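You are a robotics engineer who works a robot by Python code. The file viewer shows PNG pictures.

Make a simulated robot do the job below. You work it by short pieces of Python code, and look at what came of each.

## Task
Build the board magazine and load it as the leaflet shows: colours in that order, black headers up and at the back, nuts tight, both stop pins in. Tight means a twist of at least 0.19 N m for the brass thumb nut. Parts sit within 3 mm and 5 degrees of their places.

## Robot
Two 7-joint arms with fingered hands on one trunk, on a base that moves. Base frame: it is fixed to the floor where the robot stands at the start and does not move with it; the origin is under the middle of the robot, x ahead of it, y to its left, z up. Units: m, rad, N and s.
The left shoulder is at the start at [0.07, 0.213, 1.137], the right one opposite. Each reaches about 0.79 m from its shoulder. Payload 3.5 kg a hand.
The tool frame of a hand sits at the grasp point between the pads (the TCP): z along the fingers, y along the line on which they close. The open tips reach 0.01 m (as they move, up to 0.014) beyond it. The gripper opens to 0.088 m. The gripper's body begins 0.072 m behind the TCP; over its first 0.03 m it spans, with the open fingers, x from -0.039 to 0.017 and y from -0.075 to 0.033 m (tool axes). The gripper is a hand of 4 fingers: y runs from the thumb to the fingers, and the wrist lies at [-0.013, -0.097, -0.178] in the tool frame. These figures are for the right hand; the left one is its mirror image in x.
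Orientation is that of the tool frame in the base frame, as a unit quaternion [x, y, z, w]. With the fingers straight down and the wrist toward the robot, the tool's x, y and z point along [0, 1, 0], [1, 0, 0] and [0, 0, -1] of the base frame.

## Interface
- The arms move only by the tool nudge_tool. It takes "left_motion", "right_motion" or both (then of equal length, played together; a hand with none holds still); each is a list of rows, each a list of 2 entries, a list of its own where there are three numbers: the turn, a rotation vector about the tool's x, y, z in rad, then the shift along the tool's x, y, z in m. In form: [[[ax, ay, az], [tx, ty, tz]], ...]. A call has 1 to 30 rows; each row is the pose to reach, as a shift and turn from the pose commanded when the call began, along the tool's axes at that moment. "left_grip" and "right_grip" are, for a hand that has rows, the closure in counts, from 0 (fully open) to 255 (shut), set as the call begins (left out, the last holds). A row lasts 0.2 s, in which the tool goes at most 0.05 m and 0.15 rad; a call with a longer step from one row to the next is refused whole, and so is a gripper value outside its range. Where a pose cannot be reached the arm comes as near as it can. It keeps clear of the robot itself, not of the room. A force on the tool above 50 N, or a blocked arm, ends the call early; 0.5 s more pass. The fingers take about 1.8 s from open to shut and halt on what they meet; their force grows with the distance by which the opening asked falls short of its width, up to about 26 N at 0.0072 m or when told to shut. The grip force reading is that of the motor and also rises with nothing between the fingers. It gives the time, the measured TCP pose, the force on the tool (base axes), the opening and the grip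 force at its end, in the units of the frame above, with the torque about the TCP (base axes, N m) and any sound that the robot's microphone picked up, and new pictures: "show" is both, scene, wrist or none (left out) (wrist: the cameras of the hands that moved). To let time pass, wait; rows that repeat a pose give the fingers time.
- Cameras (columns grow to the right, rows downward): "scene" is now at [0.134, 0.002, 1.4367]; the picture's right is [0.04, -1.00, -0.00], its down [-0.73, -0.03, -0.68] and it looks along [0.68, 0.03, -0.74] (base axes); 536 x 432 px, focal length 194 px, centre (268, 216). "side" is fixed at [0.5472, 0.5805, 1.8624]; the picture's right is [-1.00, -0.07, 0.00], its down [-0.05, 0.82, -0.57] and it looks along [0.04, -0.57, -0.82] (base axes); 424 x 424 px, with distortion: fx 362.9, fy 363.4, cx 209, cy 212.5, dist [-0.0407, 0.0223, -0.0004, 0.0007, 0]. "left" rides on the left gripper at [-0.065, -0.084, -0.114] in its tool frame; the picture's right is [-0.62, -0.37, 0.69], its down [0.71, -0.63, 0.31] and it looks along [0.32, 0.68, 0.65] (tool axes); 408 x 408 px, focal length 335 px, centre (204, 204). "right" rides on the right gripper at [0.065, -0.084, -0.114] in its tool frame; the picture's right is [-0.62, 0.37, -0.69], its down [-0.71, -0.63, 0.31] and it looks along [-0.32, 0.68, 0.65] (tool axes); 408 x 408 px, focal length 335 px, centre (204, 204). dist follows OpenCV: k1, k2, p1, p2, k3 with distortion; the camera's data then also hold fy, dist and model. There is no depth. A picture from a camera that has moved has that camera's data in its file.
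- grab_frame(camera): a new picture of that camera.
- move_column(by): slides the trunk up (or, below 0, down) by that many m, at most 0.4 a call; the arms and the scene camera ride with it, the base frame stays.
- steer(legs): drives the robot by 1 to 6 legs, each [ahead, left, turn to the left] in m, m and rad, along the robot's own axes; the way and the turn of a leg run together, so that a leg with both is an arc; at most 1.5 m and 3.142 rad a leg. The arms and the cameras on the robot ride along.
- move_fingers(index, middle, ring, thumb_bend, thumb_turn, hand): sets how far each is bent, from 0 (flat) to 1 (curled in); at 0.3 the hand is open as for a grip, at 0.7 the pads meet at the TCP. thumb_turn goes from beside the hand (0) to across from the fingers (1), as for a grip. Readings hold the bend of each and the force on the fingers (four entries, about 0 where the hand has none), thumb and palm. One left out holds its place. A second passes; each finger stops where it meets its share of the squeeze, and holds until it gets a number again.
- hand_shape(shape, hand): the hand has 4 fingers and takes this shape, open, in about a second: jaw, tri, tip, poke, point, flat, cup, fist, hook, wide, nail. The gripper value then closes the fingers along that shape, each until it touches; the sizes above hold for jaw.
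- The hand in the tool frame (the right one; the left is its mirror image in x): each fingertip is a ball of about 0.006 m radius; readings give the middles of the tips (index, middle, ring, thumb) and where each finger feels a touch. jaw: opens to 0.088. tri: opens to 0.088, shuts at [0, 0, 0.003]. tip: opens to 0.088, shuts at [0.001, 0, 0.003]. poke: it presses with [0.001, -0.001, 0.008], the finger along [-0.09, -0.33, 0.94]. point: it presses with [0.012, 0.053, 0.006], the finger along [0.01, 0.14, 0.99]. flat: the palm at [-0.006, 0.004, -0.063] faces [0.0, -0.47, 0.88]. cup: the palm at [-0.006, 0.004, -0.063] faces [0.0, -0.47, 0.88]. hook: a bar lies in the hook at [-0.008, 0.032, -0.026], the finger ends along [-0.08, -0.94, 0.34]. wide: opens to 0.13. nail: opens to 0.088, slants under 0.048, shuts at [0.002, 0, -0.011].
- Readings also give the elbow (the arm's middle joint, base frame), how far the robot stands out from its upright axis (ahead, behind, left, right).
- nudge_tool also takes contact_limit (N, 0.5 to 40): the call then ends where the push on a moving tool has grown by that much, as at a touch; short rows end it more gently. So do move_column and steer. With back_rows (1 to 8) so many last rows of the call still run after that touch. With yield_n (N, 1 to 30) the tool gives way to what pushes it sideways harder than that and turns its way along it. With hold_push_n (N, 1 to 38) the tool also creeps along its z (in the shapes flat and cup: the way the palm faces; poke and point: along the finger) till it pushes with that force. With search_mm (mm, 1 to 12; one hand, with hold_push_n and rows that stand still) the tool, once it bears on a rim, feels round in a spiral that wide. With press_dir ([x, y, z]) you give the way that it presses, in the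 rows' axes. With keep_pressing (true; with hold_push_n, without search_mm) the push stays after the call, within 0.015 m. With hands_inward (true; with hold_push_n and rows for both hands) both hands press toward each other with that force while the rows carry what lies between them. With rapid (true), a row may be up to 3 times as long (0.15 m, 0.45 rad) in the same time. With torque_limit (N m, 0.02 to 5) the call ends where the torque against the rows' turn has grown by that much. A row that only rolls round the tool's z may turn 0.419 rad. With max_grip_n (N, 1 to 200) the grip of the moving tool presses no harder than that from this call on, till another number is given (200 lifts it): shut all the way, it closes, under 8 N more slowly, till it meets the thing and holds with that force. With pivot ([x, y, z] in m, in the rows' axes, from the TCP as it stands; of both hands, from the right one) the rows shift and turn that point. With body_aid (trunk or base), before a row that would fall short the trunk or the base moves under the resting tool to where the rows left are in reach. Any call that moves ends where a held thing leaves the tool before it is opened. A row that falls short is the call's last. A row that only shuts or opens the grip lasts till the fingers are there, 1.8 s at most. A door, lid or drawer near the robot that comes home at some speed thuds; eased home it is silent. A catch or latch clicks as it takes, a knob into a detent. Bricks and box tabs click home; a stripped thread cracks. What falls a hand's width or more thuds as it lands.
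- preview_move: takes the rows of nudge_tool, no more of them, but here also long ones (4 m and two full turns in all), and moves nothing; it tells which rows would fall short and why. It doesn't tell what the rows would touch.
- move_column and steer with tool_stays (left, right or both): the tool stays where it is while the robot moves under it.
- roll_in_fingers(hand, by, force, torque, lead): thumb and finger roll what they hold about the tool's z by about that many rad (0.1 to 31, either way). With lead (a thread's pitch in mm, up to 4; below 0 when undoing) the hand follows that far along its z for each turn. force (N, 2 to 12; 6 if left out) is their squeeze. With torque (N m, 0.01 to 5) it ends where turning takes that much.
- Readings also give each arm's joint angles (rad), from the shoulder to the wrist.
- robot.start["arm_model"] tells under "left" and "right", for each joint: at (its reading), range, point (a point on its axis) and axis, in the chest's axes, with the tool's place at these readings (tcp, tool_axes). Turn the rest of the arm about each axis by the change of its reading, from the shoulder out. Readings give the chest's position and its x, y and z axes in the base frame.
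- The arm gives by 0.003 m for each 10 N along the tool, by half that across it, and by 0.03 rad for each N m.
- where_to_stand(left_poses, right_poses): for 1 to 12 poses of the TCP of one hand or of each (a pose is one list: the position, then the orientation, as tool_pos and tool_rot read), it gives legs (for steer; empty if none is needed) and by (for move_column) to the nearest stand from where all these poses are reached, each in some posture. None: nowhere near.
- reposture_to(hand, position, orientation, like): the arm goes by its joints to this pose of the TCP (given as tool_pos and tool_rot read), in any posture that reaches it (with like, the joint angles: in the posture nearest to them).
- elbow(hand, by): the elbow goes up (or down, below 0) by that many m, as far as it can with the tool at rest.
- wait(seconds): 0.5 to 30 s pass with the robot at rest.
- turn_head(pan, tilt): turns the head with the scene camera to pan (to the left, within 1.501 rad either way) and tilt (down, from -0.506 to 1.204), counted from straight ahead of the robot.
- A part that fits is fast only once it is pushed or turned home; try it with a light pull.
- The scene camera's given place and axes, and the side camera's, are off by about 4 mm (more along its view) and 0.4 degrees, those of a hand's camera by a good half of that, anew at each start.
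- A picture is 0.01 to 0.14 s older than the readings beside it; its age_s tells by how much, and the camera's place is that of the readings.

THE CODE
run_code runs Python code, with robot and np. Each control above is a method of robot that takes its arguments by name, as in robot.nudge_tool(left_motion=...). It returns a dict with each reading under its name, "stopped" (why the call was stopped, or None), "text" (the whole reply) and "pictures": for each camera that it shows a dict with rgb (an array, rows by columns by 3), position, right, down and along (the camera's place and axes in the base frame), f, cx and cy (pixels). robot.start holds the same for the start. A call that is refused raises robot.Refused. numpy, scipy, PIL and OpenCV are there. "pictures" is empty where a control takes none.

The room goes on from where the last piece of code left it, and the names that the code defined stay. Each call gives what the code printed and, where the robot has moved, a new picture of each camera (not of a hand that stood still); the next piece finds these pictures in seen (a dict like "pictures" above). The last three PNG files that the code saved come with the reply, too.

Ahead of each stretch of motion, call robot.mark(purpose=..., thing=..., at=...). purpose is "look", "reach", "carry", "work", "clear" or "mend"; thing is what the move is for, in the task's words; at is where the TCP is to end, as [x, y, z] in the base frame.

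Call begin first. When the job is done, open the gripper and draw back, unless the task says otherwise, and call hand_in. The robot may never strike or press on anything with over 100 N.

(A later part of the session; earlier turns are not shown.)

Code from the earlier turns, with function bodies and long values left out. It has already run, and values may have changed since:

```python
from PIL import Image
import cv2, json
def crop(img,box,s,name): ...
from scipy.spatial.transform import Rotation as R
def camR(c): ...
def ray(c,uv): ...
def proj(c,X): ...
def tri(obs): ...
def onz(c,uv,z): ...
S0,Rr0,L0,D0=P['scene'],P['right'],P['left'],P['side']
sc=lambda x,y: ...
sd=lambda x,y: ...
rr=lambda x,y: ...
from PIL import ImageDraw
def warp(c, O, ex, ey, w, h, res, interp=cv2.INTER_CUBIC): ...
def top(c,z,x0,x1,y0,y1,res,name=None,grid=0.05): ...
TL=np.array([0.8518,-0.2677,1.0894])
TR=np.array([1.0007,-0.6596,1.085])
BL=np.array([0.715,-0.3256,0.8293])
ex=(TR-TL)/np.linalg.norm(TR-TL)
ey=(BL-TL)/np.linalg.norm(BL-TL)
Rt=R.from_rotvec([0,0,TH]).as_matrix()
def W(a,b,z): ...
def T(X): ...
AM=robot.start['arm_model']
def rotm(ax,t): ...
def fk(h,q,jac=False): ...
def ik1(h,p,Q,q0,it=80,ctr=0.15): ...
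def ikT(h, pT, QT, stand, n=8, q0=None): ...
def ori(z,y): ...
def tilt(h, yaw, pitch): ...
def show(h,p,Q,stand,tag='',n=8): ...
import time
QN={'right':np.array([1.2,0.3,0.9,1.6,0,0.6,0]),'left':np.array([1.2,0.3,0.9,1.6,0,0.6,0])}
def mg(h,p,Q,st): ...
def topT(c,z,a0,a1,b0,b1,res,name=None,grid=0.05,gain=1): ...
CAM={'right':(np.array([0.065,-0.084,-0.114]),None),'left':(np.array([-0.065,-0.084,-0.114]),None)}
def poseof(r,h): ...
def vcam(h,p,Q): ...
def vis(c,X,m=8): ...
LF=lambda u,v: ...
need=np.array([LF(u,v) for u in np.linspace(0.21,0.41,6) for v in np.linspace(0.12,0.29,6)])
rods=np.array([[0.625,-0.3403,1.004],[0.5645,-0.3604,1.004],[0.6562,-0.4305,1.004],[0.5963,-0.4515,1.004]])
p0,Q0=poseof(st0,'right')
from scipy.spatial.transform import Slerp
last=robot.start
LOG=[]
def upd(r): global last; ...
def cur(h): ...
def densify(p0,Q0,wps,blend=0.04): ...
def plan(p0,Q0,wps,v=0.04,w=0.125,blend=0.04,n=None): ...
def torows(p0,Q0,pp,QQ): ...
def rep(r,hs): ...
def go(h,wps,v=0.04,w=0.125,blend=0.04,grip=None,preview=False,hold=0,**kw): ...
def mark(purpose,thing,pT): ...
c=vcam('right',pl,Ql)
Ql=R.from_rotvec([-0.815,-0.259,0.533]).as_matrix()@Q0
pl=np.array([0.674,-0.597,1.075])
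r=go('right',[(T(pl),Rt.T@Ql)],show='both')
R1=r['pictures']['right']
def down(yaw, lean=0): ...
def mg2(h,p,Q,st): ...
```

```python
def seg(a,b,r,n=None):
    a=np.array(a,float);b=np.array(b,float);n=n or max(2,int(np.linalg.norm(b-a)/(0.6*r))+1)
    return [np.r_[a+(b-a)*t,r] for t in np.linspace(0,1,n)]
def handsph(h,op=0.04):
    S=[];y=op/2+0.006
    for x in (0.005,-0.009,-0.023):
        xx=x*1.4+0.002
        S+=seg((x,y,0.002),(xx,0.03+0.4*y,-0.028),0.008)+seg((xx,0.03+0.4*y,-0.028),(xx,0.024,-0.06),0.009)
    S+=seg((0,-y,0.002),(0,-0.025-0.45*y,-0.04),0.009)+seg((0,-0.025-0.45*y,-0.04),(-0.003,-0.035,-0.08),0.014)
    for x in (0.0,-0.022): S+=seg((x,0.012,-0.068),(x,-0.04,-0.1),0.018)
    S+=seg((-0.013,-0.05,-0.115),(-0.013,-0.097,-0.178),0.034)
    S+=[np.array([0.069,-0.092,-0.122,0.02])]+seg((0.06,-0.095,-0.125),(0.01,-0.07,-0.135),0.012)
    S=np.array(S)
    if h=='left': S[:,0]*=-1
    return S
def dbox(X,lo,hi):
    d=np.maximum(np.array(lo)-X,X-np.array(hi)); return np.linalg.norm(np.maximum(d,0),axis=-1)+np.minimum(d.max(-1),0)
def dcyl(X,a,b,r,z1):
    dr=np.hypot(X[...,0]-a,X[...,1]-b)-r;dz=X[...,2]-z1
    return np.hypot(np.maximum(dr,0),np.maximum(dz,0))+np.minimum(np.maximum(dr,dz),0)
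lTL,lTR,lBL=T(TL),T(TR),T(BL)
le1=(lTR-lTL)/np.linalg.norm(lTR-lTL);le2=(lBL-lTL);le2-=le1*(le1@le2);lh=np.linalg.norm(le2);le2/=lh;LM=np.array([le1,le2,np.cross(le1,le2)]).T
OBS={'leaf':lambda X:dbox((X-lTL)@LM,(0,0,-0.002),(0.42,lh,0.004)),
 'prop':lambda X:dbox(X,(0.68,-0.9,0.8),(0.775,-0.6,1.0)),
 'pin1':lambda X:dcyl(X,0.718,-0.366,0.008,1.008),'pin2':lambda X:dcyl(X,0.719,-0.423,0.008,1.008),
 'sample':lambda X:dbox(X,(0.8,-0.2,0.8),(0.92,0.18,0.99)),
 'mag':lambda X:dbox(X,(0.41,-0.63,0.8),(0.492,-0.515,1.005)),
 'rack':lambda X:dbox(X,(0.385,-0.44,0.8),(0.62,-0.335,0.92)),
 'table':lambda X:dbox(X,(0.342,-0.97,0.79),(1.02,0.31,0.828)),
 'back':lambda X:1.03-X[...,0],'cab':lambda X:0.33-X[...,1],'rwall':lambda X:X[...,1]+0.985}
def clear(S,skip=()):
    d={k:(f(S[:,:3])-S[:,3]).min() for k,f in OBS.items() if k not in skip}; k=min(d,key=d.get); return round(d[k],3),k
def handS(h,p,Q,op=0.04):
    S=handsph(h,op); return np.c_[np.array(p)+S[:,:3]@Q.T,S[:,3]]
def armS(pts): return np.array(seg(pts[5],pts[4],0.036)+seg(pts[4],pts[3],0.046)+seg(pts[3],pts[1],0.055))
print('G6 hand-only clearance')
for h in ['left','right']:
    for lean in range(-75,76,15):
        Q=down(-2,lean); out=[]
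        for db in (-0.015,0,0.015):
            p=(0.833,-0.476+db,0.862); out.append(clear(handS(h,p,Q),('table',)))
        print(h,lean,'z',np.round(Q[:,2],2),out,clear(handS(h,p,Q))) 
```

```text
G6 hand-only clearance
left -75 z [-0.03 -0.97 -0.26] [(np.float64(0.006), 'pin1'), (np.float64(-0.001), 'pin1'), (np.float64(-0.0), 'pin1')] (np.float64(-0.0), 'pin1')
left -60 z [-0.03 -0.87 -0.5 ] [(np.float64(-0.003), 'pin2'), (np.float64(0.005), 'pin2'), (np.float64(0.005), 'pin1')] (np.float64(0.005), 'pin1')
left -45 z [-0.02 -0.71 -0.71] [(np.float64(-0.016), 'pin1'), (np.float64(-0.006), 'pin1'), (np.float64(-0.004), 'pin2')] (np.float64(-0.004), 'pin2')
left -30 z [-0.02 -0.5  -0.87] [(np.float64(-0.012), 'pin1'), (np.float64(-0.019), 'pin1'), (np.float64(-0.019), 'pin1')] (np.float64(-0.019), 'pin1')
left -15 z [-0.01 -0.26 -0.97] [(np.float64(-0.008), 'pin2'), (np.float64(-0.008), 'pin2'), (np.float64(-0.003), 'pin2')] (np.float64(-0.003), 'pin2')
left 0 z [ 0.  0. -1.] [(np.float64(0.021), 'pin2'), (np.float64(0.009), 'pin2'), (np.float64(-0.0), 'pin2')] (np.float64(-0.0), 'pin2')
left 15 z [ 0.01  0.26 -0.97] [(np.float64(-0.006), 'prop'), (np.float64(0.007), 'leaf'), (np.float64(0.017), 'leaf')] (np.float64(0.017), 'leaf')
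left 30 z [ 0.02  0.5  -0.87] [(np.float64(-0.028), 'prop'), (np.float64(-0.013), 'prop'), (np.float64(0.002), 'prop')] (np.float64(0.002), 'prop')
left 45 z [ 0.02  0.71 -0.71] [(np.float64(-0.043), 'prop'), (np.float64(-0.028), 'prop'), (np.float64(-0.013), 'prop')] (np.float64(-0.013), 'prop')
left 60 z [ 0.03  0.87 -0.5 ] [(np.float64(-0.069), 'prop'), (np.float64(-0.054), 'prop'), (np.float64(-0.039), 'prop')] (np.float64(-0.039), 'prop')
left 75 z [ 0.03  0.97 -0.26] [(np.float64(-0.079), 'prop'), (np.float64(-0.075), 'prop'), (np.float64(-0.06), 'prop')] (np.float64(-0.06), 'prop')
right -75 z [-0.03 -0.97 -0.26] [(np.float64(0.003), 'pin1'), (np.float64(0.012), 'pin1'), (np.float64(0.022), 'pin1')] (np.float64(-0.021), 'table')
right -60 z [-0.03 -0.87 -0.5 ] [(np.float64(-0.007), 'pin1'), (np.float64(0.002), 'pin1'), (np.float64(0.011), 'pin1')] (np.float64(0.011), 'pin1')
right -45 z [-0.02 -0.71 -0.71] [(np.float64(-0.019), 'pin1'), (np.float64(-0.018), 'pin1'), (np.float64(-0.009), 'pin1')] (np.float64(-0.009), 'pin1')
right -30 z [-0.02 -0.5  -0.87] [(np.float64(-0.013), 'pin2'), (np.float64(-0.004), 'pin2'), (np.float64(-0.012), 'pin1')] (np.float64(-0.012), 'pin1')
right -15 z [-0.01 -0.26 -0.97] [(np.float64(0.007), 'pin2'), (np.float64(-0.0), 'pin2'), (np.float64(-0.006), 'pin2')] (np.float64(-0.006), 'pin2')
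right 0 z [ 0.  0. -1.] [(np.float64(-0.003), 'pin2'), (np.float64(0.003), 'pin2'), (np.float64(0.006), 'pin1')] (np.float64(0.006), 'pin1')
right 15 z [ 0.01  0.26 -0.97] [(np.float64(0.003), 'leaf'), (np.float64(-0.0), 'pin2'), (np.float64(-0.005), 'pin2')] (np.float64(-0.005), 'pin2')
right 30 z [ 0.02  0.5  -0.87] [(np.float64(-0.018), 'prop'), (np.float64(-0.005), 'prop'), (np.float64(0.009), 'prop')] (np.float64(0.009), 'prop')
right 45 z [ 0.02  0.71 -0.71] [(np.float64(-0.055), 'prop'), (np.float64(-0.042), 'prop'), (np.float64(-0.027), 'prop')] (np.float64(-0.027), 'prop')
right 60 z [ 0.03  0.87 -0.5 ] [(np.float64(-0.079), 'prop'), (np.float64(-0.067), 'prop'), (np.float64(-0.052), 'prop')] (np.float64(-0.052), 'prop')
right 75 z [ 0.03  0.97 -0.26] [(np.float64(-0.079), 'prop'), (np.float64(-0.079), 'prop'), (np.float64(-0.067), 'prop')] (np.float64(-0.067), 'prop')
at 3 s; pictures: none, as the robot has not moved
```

```python
def bfk(h,q):
    m=AM[h];N=len(q);Rr=np.tile(np.eye(3),(N,1,1));t=np.zeros((N,3));pts=[];axs=[]
    for i in range(7):
        pts.append(Rr@m['_pt'][i]+t);axs.append(Rr@m['_ax'][i])
        x,y,z=m['_ax'][i];K=np.array([[0,-z,y],[z,0,-x],[-y,x,0]]);th=(q[:,i]-m['_at'][i])[:,None,None]
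        Ri=np.eye(3)+np.sin(th)*K+(1-np.cos(th))*(K@K)
        t=np.einsum('nij,nj->ni',Rr,m['_pt'][i]-Ri@m['_pt'][i])+t;Rr=Rr@Ri
    return Rr@np.array(m['tcp'])+t,Rr@m['_R'],np.stack(pts,1),np.stack(axs,1)
def bik(h,p,Q,q0,it=60):
    lo,hi=AM[h]['_rg'].T;lo=lo.copy();lo[3]=0.35;q=np.clip(q0,lo+.02,hi-.02)
    for k in range(it):
        pp,QQ,pts,axs=bfk(h,q)
        e=np.c_[p-pp,0.3*R.from_matrix(Q@QQ.transpose(0,2,1)).as_rotvec()]
        J=np.concatenate([np.cross(axs,pp[:,None]-pts),0.3*axs],2).transpose(0,2,1)
        Ji=J.transpose(0,2,1)@np.linalg.inv(J@J.transpose(0,2,1)+1e-4*np.eye(6))
        g=np.clip(0.15*(1/(q-lo+.05)**2-1/(hi-q+.05)**2),-.1,.1)*(k<it-12)
        dq=(Ji@e[...,None])[...,0]+g-(Ji@(J@g[...,None]))[...,0]
        dq*=np.minimum(1,0.35/(np.abs(dq).max(1,keepdims=True)+1e-9));q=np.clip(q+dq,lo+.02,hi-.02)
    pp,QQ,pts,axs=bfk(h,q)
    err=np.linalg.norm(p-pp,axis=1)+0.3*R.from_matrix(Q@QQ.transpose(0,2,1)).magnitude()
    m=np.minimum(q-lo,hi-q).min(1)
    ts=np.linspace(0,1,5)[None,:,None];fa=np.concatenate([pts[:,3:4]*(1-ts)+pts[:,5:6]*ts,pp[:,None]],1)
    body=np.minimum(dbox(fa,(-0.12,-0.13,-0.4),(0.12,0.13,0.08)),np.linalg.norm(fa-[0.06,0,0.27],axis=-1)-0.11).min(1)-0.06
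    m=np.where((err<0.002)&(body>0),m,-1)
    return q,m,pts
SEEDS=[QN['right'],np.array([2.6,0.1,0.9,1.3,1.0,-0.6,-0.3]),np.array([2.4,0.1,-1.2,1.6,-1.1,-0.5,-0.2]),np.array([1.6,0.8,0,1.5,0,0,0])]
def scan(h,p,Q,stands,seeds=SEEDS,full=False):
    S=np.array(stands,float);Rc=R.from_rotvec(np.c_[0*S[:,0],0*S[:,0],S[:,2]]).as_matrix();c=S[:,[0,1,3]]
    pp=np.einsum('nji,nj->ni',Rc,np.array(p)-c);QQ=Rc.transpose(0,2,1)@Q
    res=[bik(h,pp,QQ,np.tile(s,(len(S),1))) for s in seeds]
    M=np.array([r[1] for r in res])
    if full:
        k=M.argmax(0);i=np.arange(len(S));q=np.array([r[0] for r in res])[k,i];pts=np.array([r[2] for r in res])[k,i]
        return M.max(0),q,np.einsum('nij,nkj->nki',Rc,pts)+c[:,None]
    return M.max(0)
stands=[(a,b,y,z) for a in (-0.05,0.03,0.11) for b in np.arange(-0.55,0.01,0.08) for y in (-0.6,-0.33,0,0.3) for z in (1.15,1.26)]
t=time.time()
Gs={1:(0.414,-0.277,-35),2:(0.545,-0.285,42),3:(0.56,-0.16,-4),4:(0.515,0.018,-13),5:(0.6,0.24,3)}
M={}
for h in ['right','left']:
    for g,(a,b,y) in Gs.items(): M[h[0]+'G%d'%g]=scan(h,(a,b,0.862),down(y),stands)
    for s,b in (('L',-0.523),('R',-0.62)):
        for y in (90,-90):
            if h=='left' and y==90: continue
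            M[h[0]+s+'%+d'%y]=np.minimum(*[scan(h,(0.45,b,z),down(y),stands) for z in (0.9,1.05)])
print(time.time()-t)
def best(keys,n=4):
    m=np.min([M[k] for k in keys],0);i=np.argsort(-m)[:n];print(keys,[(np.round(stands[j],2).tolist(),round(float(m[j]),2)) for j in i])
best(['rG1','rG2','rG3','rL+90','rL-90'])
best(['rG1','rG2','rG3','rL+90','rL-90','rR-90'])
best(['rG1','rG2','rG3','rG4','rL+90','rL-90','rR-90'])
best(['rG1','rG2','rG3','rL+90','rL-90','lG4','lG5','lR-90'])
best(['lG4','lG5','lR-90'])
best(['lG4','lG5','lR-90','rG2','rL+90'])
best(['lR-90'])
```

```text
12.093754768371582
['rG1', 'rG2', 'rG3', 'rL+90', 'rL-90'] [([-0.05, -0.07, 0.3, 1.26], 0.36), ([-0.05, -0.07, 0.0, 1.15], 0.33), ([0.11, 0.01, -0.33, 1.26], 0.32), ([0.03, -0.07, 0.0, 1.26], 0.28)]
['rG1', 'rG2', 'rG3', 'rL+90', 'rL-90', 'rR-90'] [([-0.05, -0.07, 0.3, 1.26], 0.36), ([-0.05, -0.07, 0.0, 1.15], 0.33), ([0.11, 0.01, -0.33, 1.26], 0.32), ([0.03, -0.07, 0.0, 1.26], 0.28)]
['rG1', 'rG2', 'rG3', 'rG4', 'rL+90', 'rL-90', 'rR-90'] [([0.03, -0.07, 0.3, 1.26], 0.19), ([-0.05, -0.07, 0.3, 1.26], 0.15), ([0.03, 0.01, 0.0, 1.26], 0.12), ([-0.05, -0.07, 0.3, 1.15], 0.11)]
['rG1', 'rG2', 'rG3', 'rL+90', 'rL-90', 'lG4', 'lG5', 'lR-90'] [([-0.05, -0.55, -0.6, 1.15], -1.0), ([-0.05, -0.55, -0.6, 1.26], -1.0), ([-0.05, -0.55, -0.33, 1.15], -1.0), ([-0.05, -0.55, -0.33, 1.26], -1.0)]
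['lG4', 'lG5', 'lR-90'] [([0.03, -0.31, -0.6, 1.26], 0.49), ([0.11, -0.31, -0.6, 1.26], 0.42), ([0.11, -0.39, -0.33, 1.15], 0.36), ([-0.05, -0.23, -0.6, 1.15], 0.32)]
['lG4', 'lG5', 'lR-90', 'rG2', 'rL+90'] [([0.11, -0.31, -0.33, 1.15], 0.17), ([0.11, -0.31, -0.33, 1.26], 0.14), ([0.03, -0.31, -0.33, 1.15], 0.1), ([0.11, -0.39, 0.0, 1.15], 0.1)]
['lR-90'] [([-0.05, -0.39, -0.6, 1.26], 0.83), ([-0.05, -0.55, -0.33, 1.26], 0.72), ([-0.05, -0.47, -0.33, 1.26], 0.65), ([-0.05, -0.47, -0.33, 1.15], 0.62)]
at 3 s; pictures: none, as the robot has not moved
```

```python
rodsT=T(rods); print(rodsT)
def vT(h,p,Q): return vcam(h,W(*p),Rt@Q)
for p in [(0.45,-0.523,1.07),(0.43,-0.55,1.08),(0.42,-0.57,1.08),(0.43,-0.56,1.10)]:
    c=vT('right',p,down(-90)); print(p,vis(c,rods),proj(c,rods).round().tolist(),proj(c,rods-[0,0,0.165]).round().tolist())
go('right',[((0.42,-0.57,1.085),down(-90)),((0.414,-0.277,1.0),down(-35)),((0.414,-0.277,0.862),None)],preview=True)
go('right',[((0.42,-0.57,1.085),down(-90))],preview=True)
```

```text
[[ 0.482  -0.5236  1.004 ]
 [ 0.4182 -0.5231  1.004 ]
 [ 0.4825 -0.619   1.004 ]
 [ 0.419  -0.6196  1.004 ]]
(0.45, -0.523, 1.07) [ True  True  True  True] [[74.0, 249.0], [151.0, 319.0], [154.0, 157.0], [207.0, 216.0]] [[-8.0, 290.0], [48.0, 333.0], [63.0, 218.0], [105.0, 257.0]]
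(0.43, -0.55, 1.08) [False  True  True  True] [[2.0, 266.0], [94.0, 341.0], [108.0, 162.0], [168.0, 225.0]] [[-58.0, 303.0], [5.0, 348.0], [27.0, 225.0], [73.0, 265.0]]
(0.42, -0.57, 1.08) [False  True  True  True] [[-51.0, 285.0], [56.0, 365.0], [80.0, 167.0], [147.0, 234.0]] [[-92.0, 316.0], [-23.0, 363.0], [3.0, 231.0], [54.0, 273.0]]
(0.43, -0.56, 1.1) [False  True  True  True] [[-24.0, 287.0], [67.0, 357.0], [86.0, 180.0], [147.0, 240.0]] [[-73.0, 315.0], [-10.0, 358.0], [13.0, 236.0], [60.0, 275.0]]
27 rows; every row is in reach
right fingertips at the last pose, as now bent (base frame): [[0.529, -0.139, 0.861], [0.526, -0.153, 0.86], [0.522, -0.166, 0.863], [0.432, -0.116, 0.862]]
18 rows; every row is in reach
right fingertips at the last pose, as now bent (base frame): [[0.602, -0.45, 1.083], [0.589, -0.456, 1.082], [0.576, -0.46, 1.085], [0.565, -0.358, 1.085]]
at 3 s; pictures: scene, side
```

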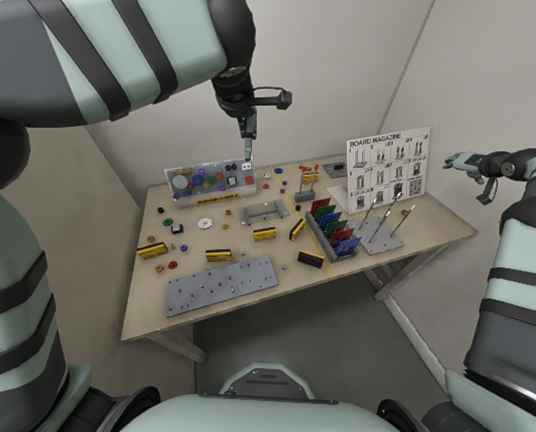

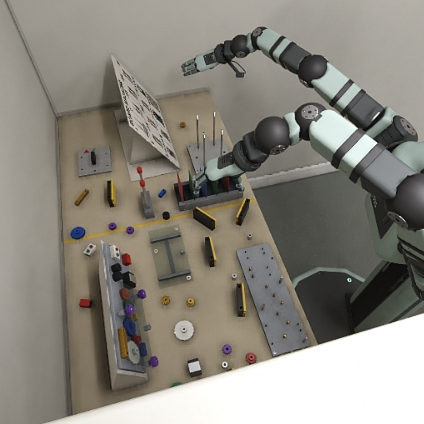

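```python
mark('reach','guide block',(0.414,-0.277,0.862))
r=go('right',[((0.45,-0.523,1.07),down(-90))],show='both')
R2=r['pictures']['right']
def ov(c,box,s,name=None,pts=(),lines=(),gain=1,grid=True):
    A=c['rgb']
    if gain!=1: A=(255*(A/255.)**(1/gain)).astype(np.uint8)
    im=Image.fromarray(A).crop(box); im=im.resize((int(im.width*s),int(im.height*s)),Image.BICUBIC); d=ImageDraw.Draw(im)
    f=lambda X:(proj(c,np.asarray(X,float)@Rt.T)+OFF-np.array(box[:2]))*s
    for X in pts:
        u,v=f(X); d.line([u-5,v,u+5,v],fill=(255,0,255));d.line([u,v-5,u,v+5],fill=(255,0,255))
    for L in lines: d.line([tuple(x) for x in f(L)],fill=(0,255,255))
    if grid:
        st=10 if s>=4 else 20
        for u in range(-(-box[0]//st)*st,box[2],st): d.line([(u-box[0])*s,0,(u-box[0])*s,6],fill=(255,0,0)); d.text(((u-box[0])*s+2,6),str(u),fill=(255,0,0))
        for v in range(-(-box[1]//st)*st,box[3],st): d.line([0,(v-box[1])*s,6,(v-box[1])*s],fill=(255,0,0)); d.text((8,(v-box[1])*s-5),str(v),fill=(255,0,0))
    if name: im.save(name)
    return im
OFF=0.0
ov(R2,(0,120,260,380),5,'a.png',pts=rodsT)
```

```text
right t8.1 T [ 0.4499 -0.5244  1.0694] F [ 0.3 -0.7 -0.2] M [ 0.01 -0.    0.02] w 0.0877 gf 0.1 ff [0.0, 0.0, 0.1, 0.1, 0.0, 0.1] q [ 2.4  -0.23 -0.44  1.36  0.17 -0.82  0.97] stopped: None
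    right joints allow a turn about the tool's z of: [1.047, -2.269]
    err mm [-0.1 -1.4 -0.6] deg [0.51 0.26 0.2 ]
at 8 s; pictures: scene, right, side, a.png
```

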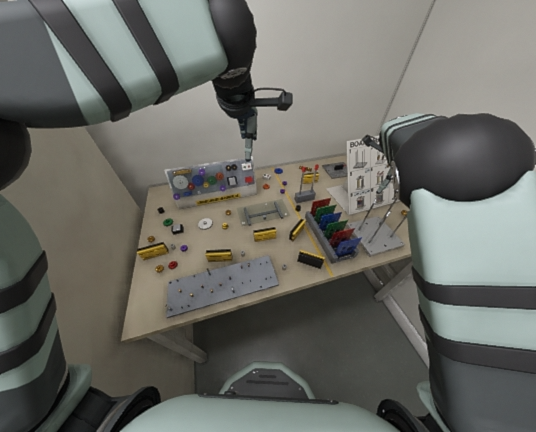

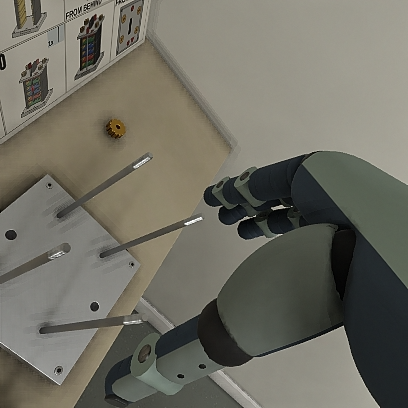

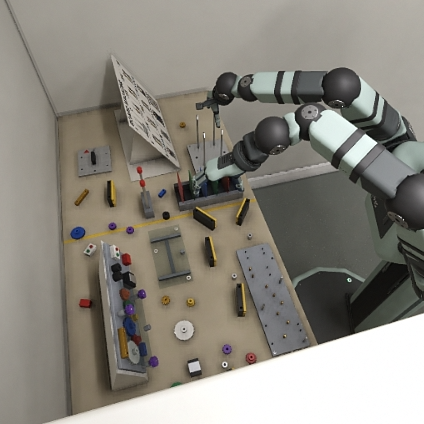

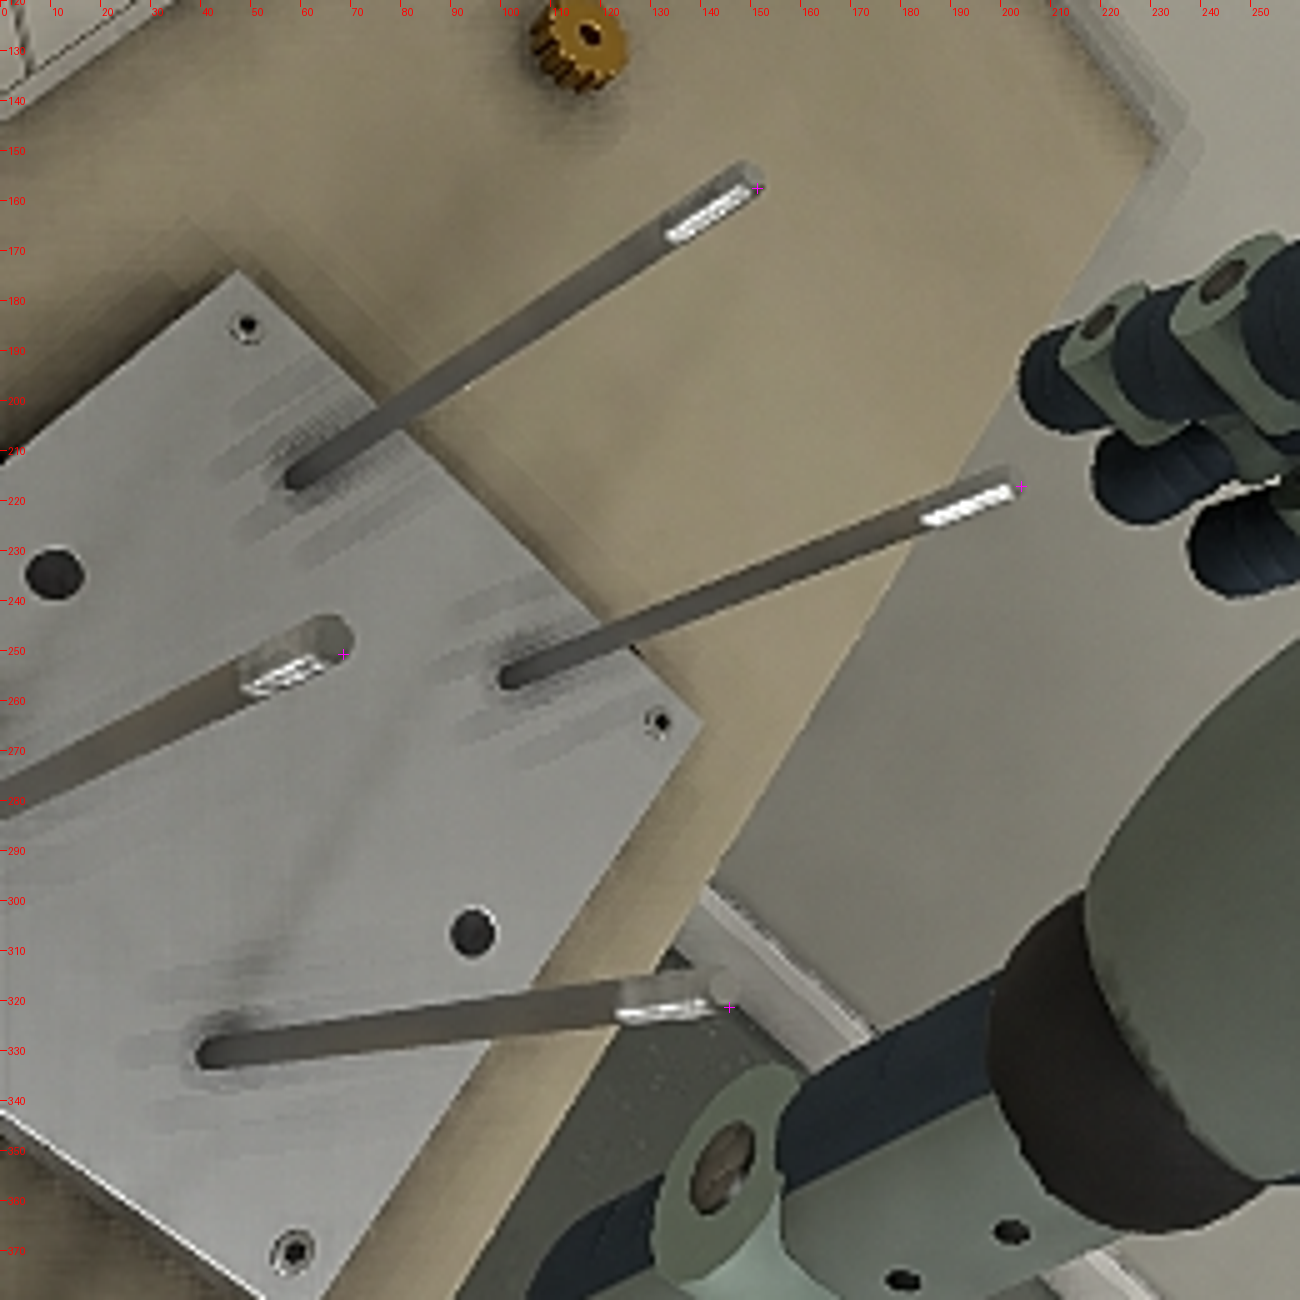

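```python
def warp(c,O,ex,ey,w,h,res,interp=cv2.INTER_CUBIC):
    i,j=np.meshgrid(np.arange(int(w/res))+.5,np.arange(int(h/res))+.5)
    X=np.array(O)+i[...,None]*res*np.array(ex)+j[...,None]*res*np.array(ey)
    uv=(proj(c,X)-0.5).astype(np.float32)
    uv[((X-np.array(c['position']))@camR(c))[...,2]<0.01]=-100
    return cv2.remap(c['rgb'],uv[...,0],uv[...,1],interp)
p,Q=cur('right')
tips=np.array(last['right_fingertips'])@Q.T+p
print(proj(R2,tips@Rt.T))
ov(Rr0,(20,90,220,270),7,'a.png')
ov(R2,(90,150,300,408),5,'b.png',pts=tips,gain=1.8)
ov(r['pictures']['side'],(170,100,250,180),14,'c.png')
D2=r['pictures']['side'];S2=r['pictures']['scene']
for nm,c,rr_ in [('R0',Rr0,robot.start),('R1',R1,LOG[0]),('R2',R2,LOG[1])]:
    p_,Q_=poseof(rr_,'right'); print(nm,Q_.T@(c['position']-p_),R.from_matrix(CAM['right'][1].T@Q_.T@camR(c)).as_rotvec(),c['age_s'],rr_['right_tool_rot'])
```

```text
[[213.5682 195.3574]
 [226.0361 212.8995]
 [244.5586 227.3931]
 [124.9121 376.0733]]
Traceback (most recent call last):
  File "code15", line 13, in <module>
    ov(r['pictures']['side'],(170,100,250,180),14,'c.png')
       ~~~~~~~~~~~~~^^^^^^^^
KeyError: 'side'
at 8 s; pictures: a.png, b.png
```

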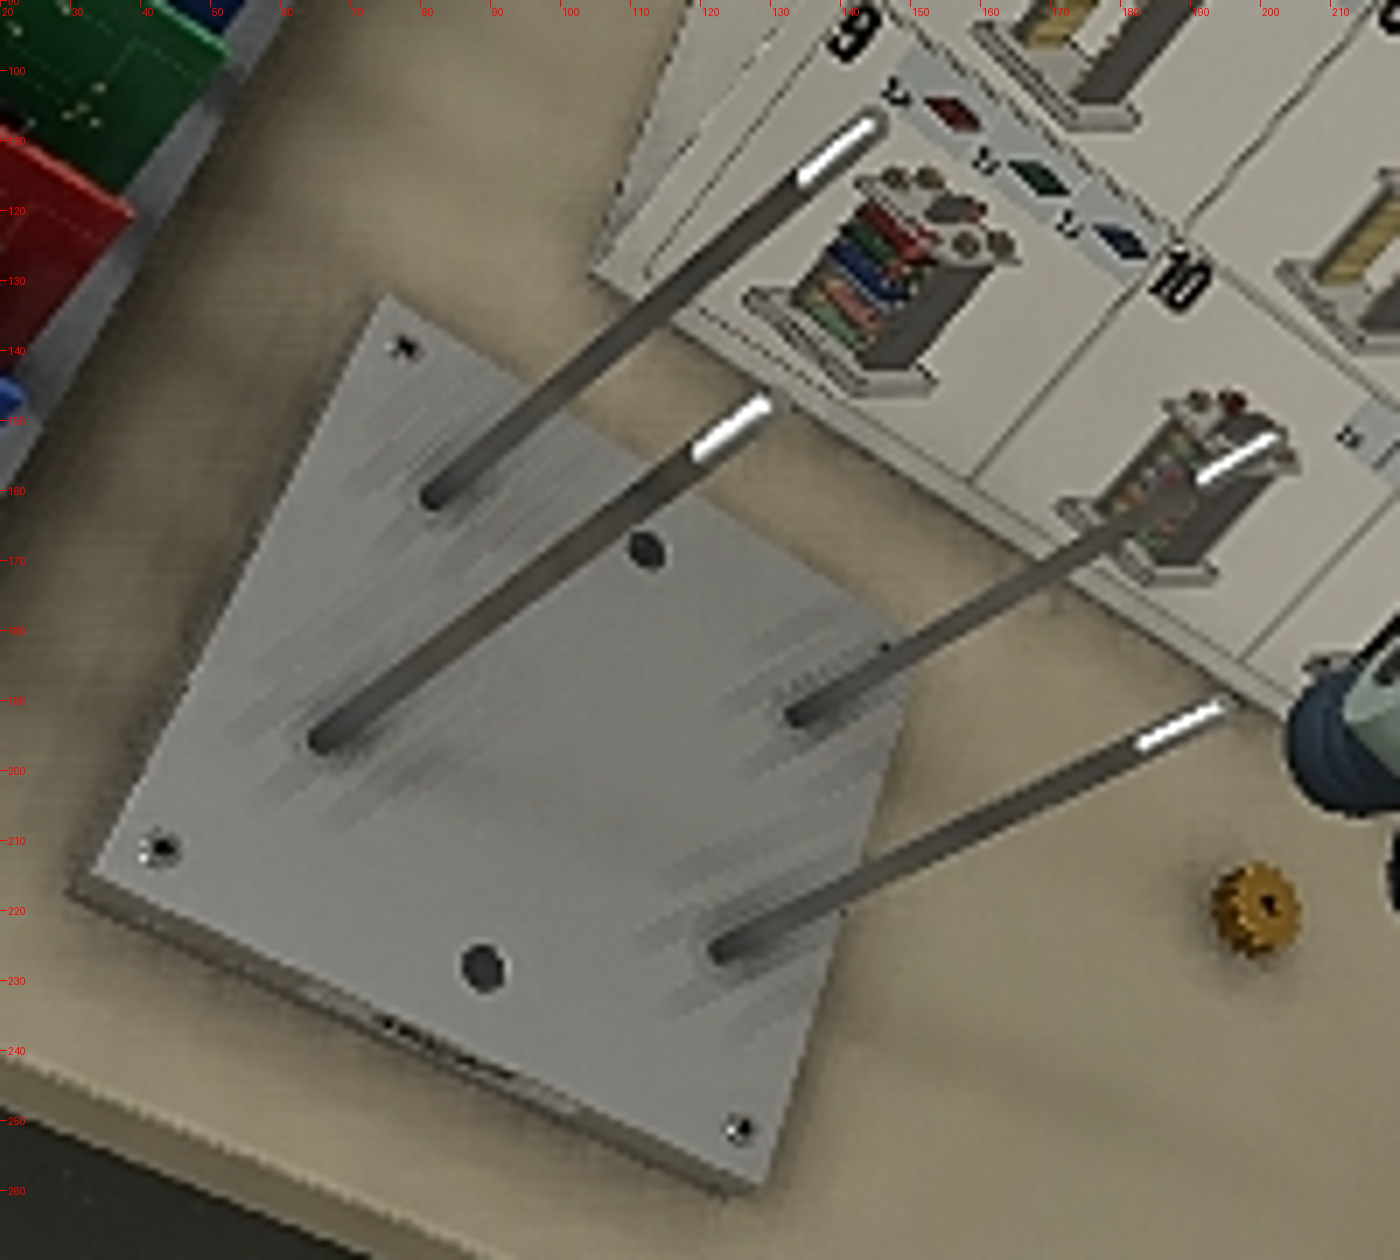

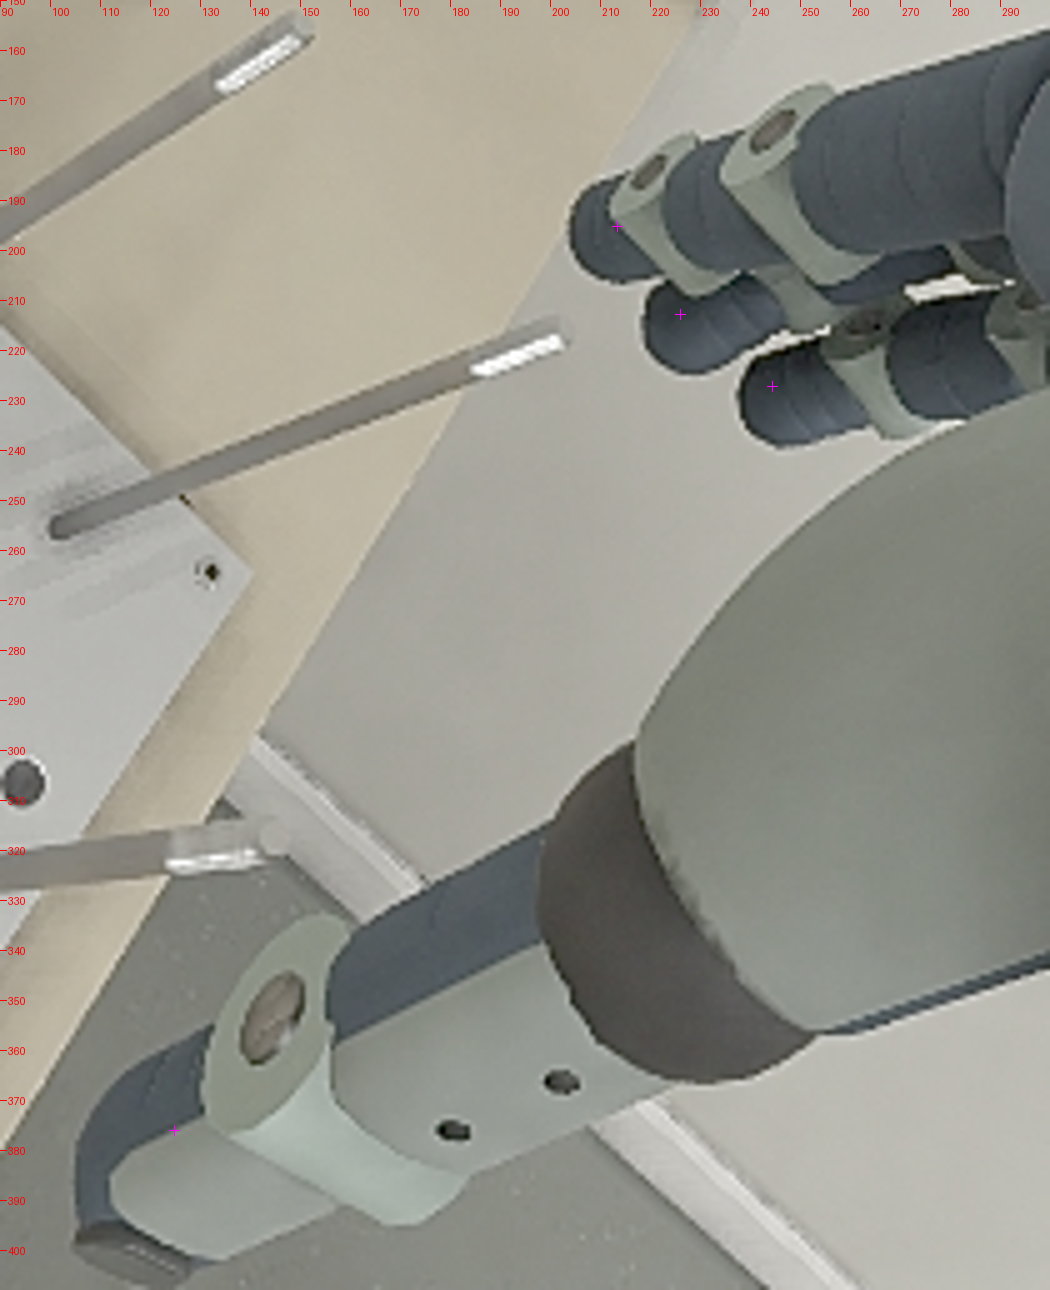

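```python
D2=seen['side'];S2=seen['scene']
for nm,c,rr_ in [('R0',Rr0,robot.start),('R1',R1,LOG[0]),('R2',R2,LOG[1])]:
    p_,Q_=poseof(rr_,'right'); print(nm,Q_.T@(c['position']-p_),R.from_matrix(CAM['right'][1].T@Q_.T@camR(c)).as_rotvec(),c['age_s'],rr_['right_tool_rot'])
ov(R2,(0,0,170,150),8,'a.png')
ov(R1,(0,0,200,240),6,'b.png')
ov(D0,(170,100,250,180),14,'c.png')
```

```text
R0 [ 0.0656 -0.0847 -0.1142] [ 0.  0. -0.] 0.033 [0.707, 0.707, -0.001, 0.0]
R1 [ 0.0631 -0.0838 -0.1134] [-0.0009  0.0013 -0.0024] 0.048 [0.44, 0.798, -0.189, 0.365]
R2 [ 0.0643 -0.0832 -0.1147] [0.0022 0.0026 0.0002] 0.037 [0.986, 0.165, -0.003, -0.004]
at 8 s; pictures: a.png, b.png, c.png
```

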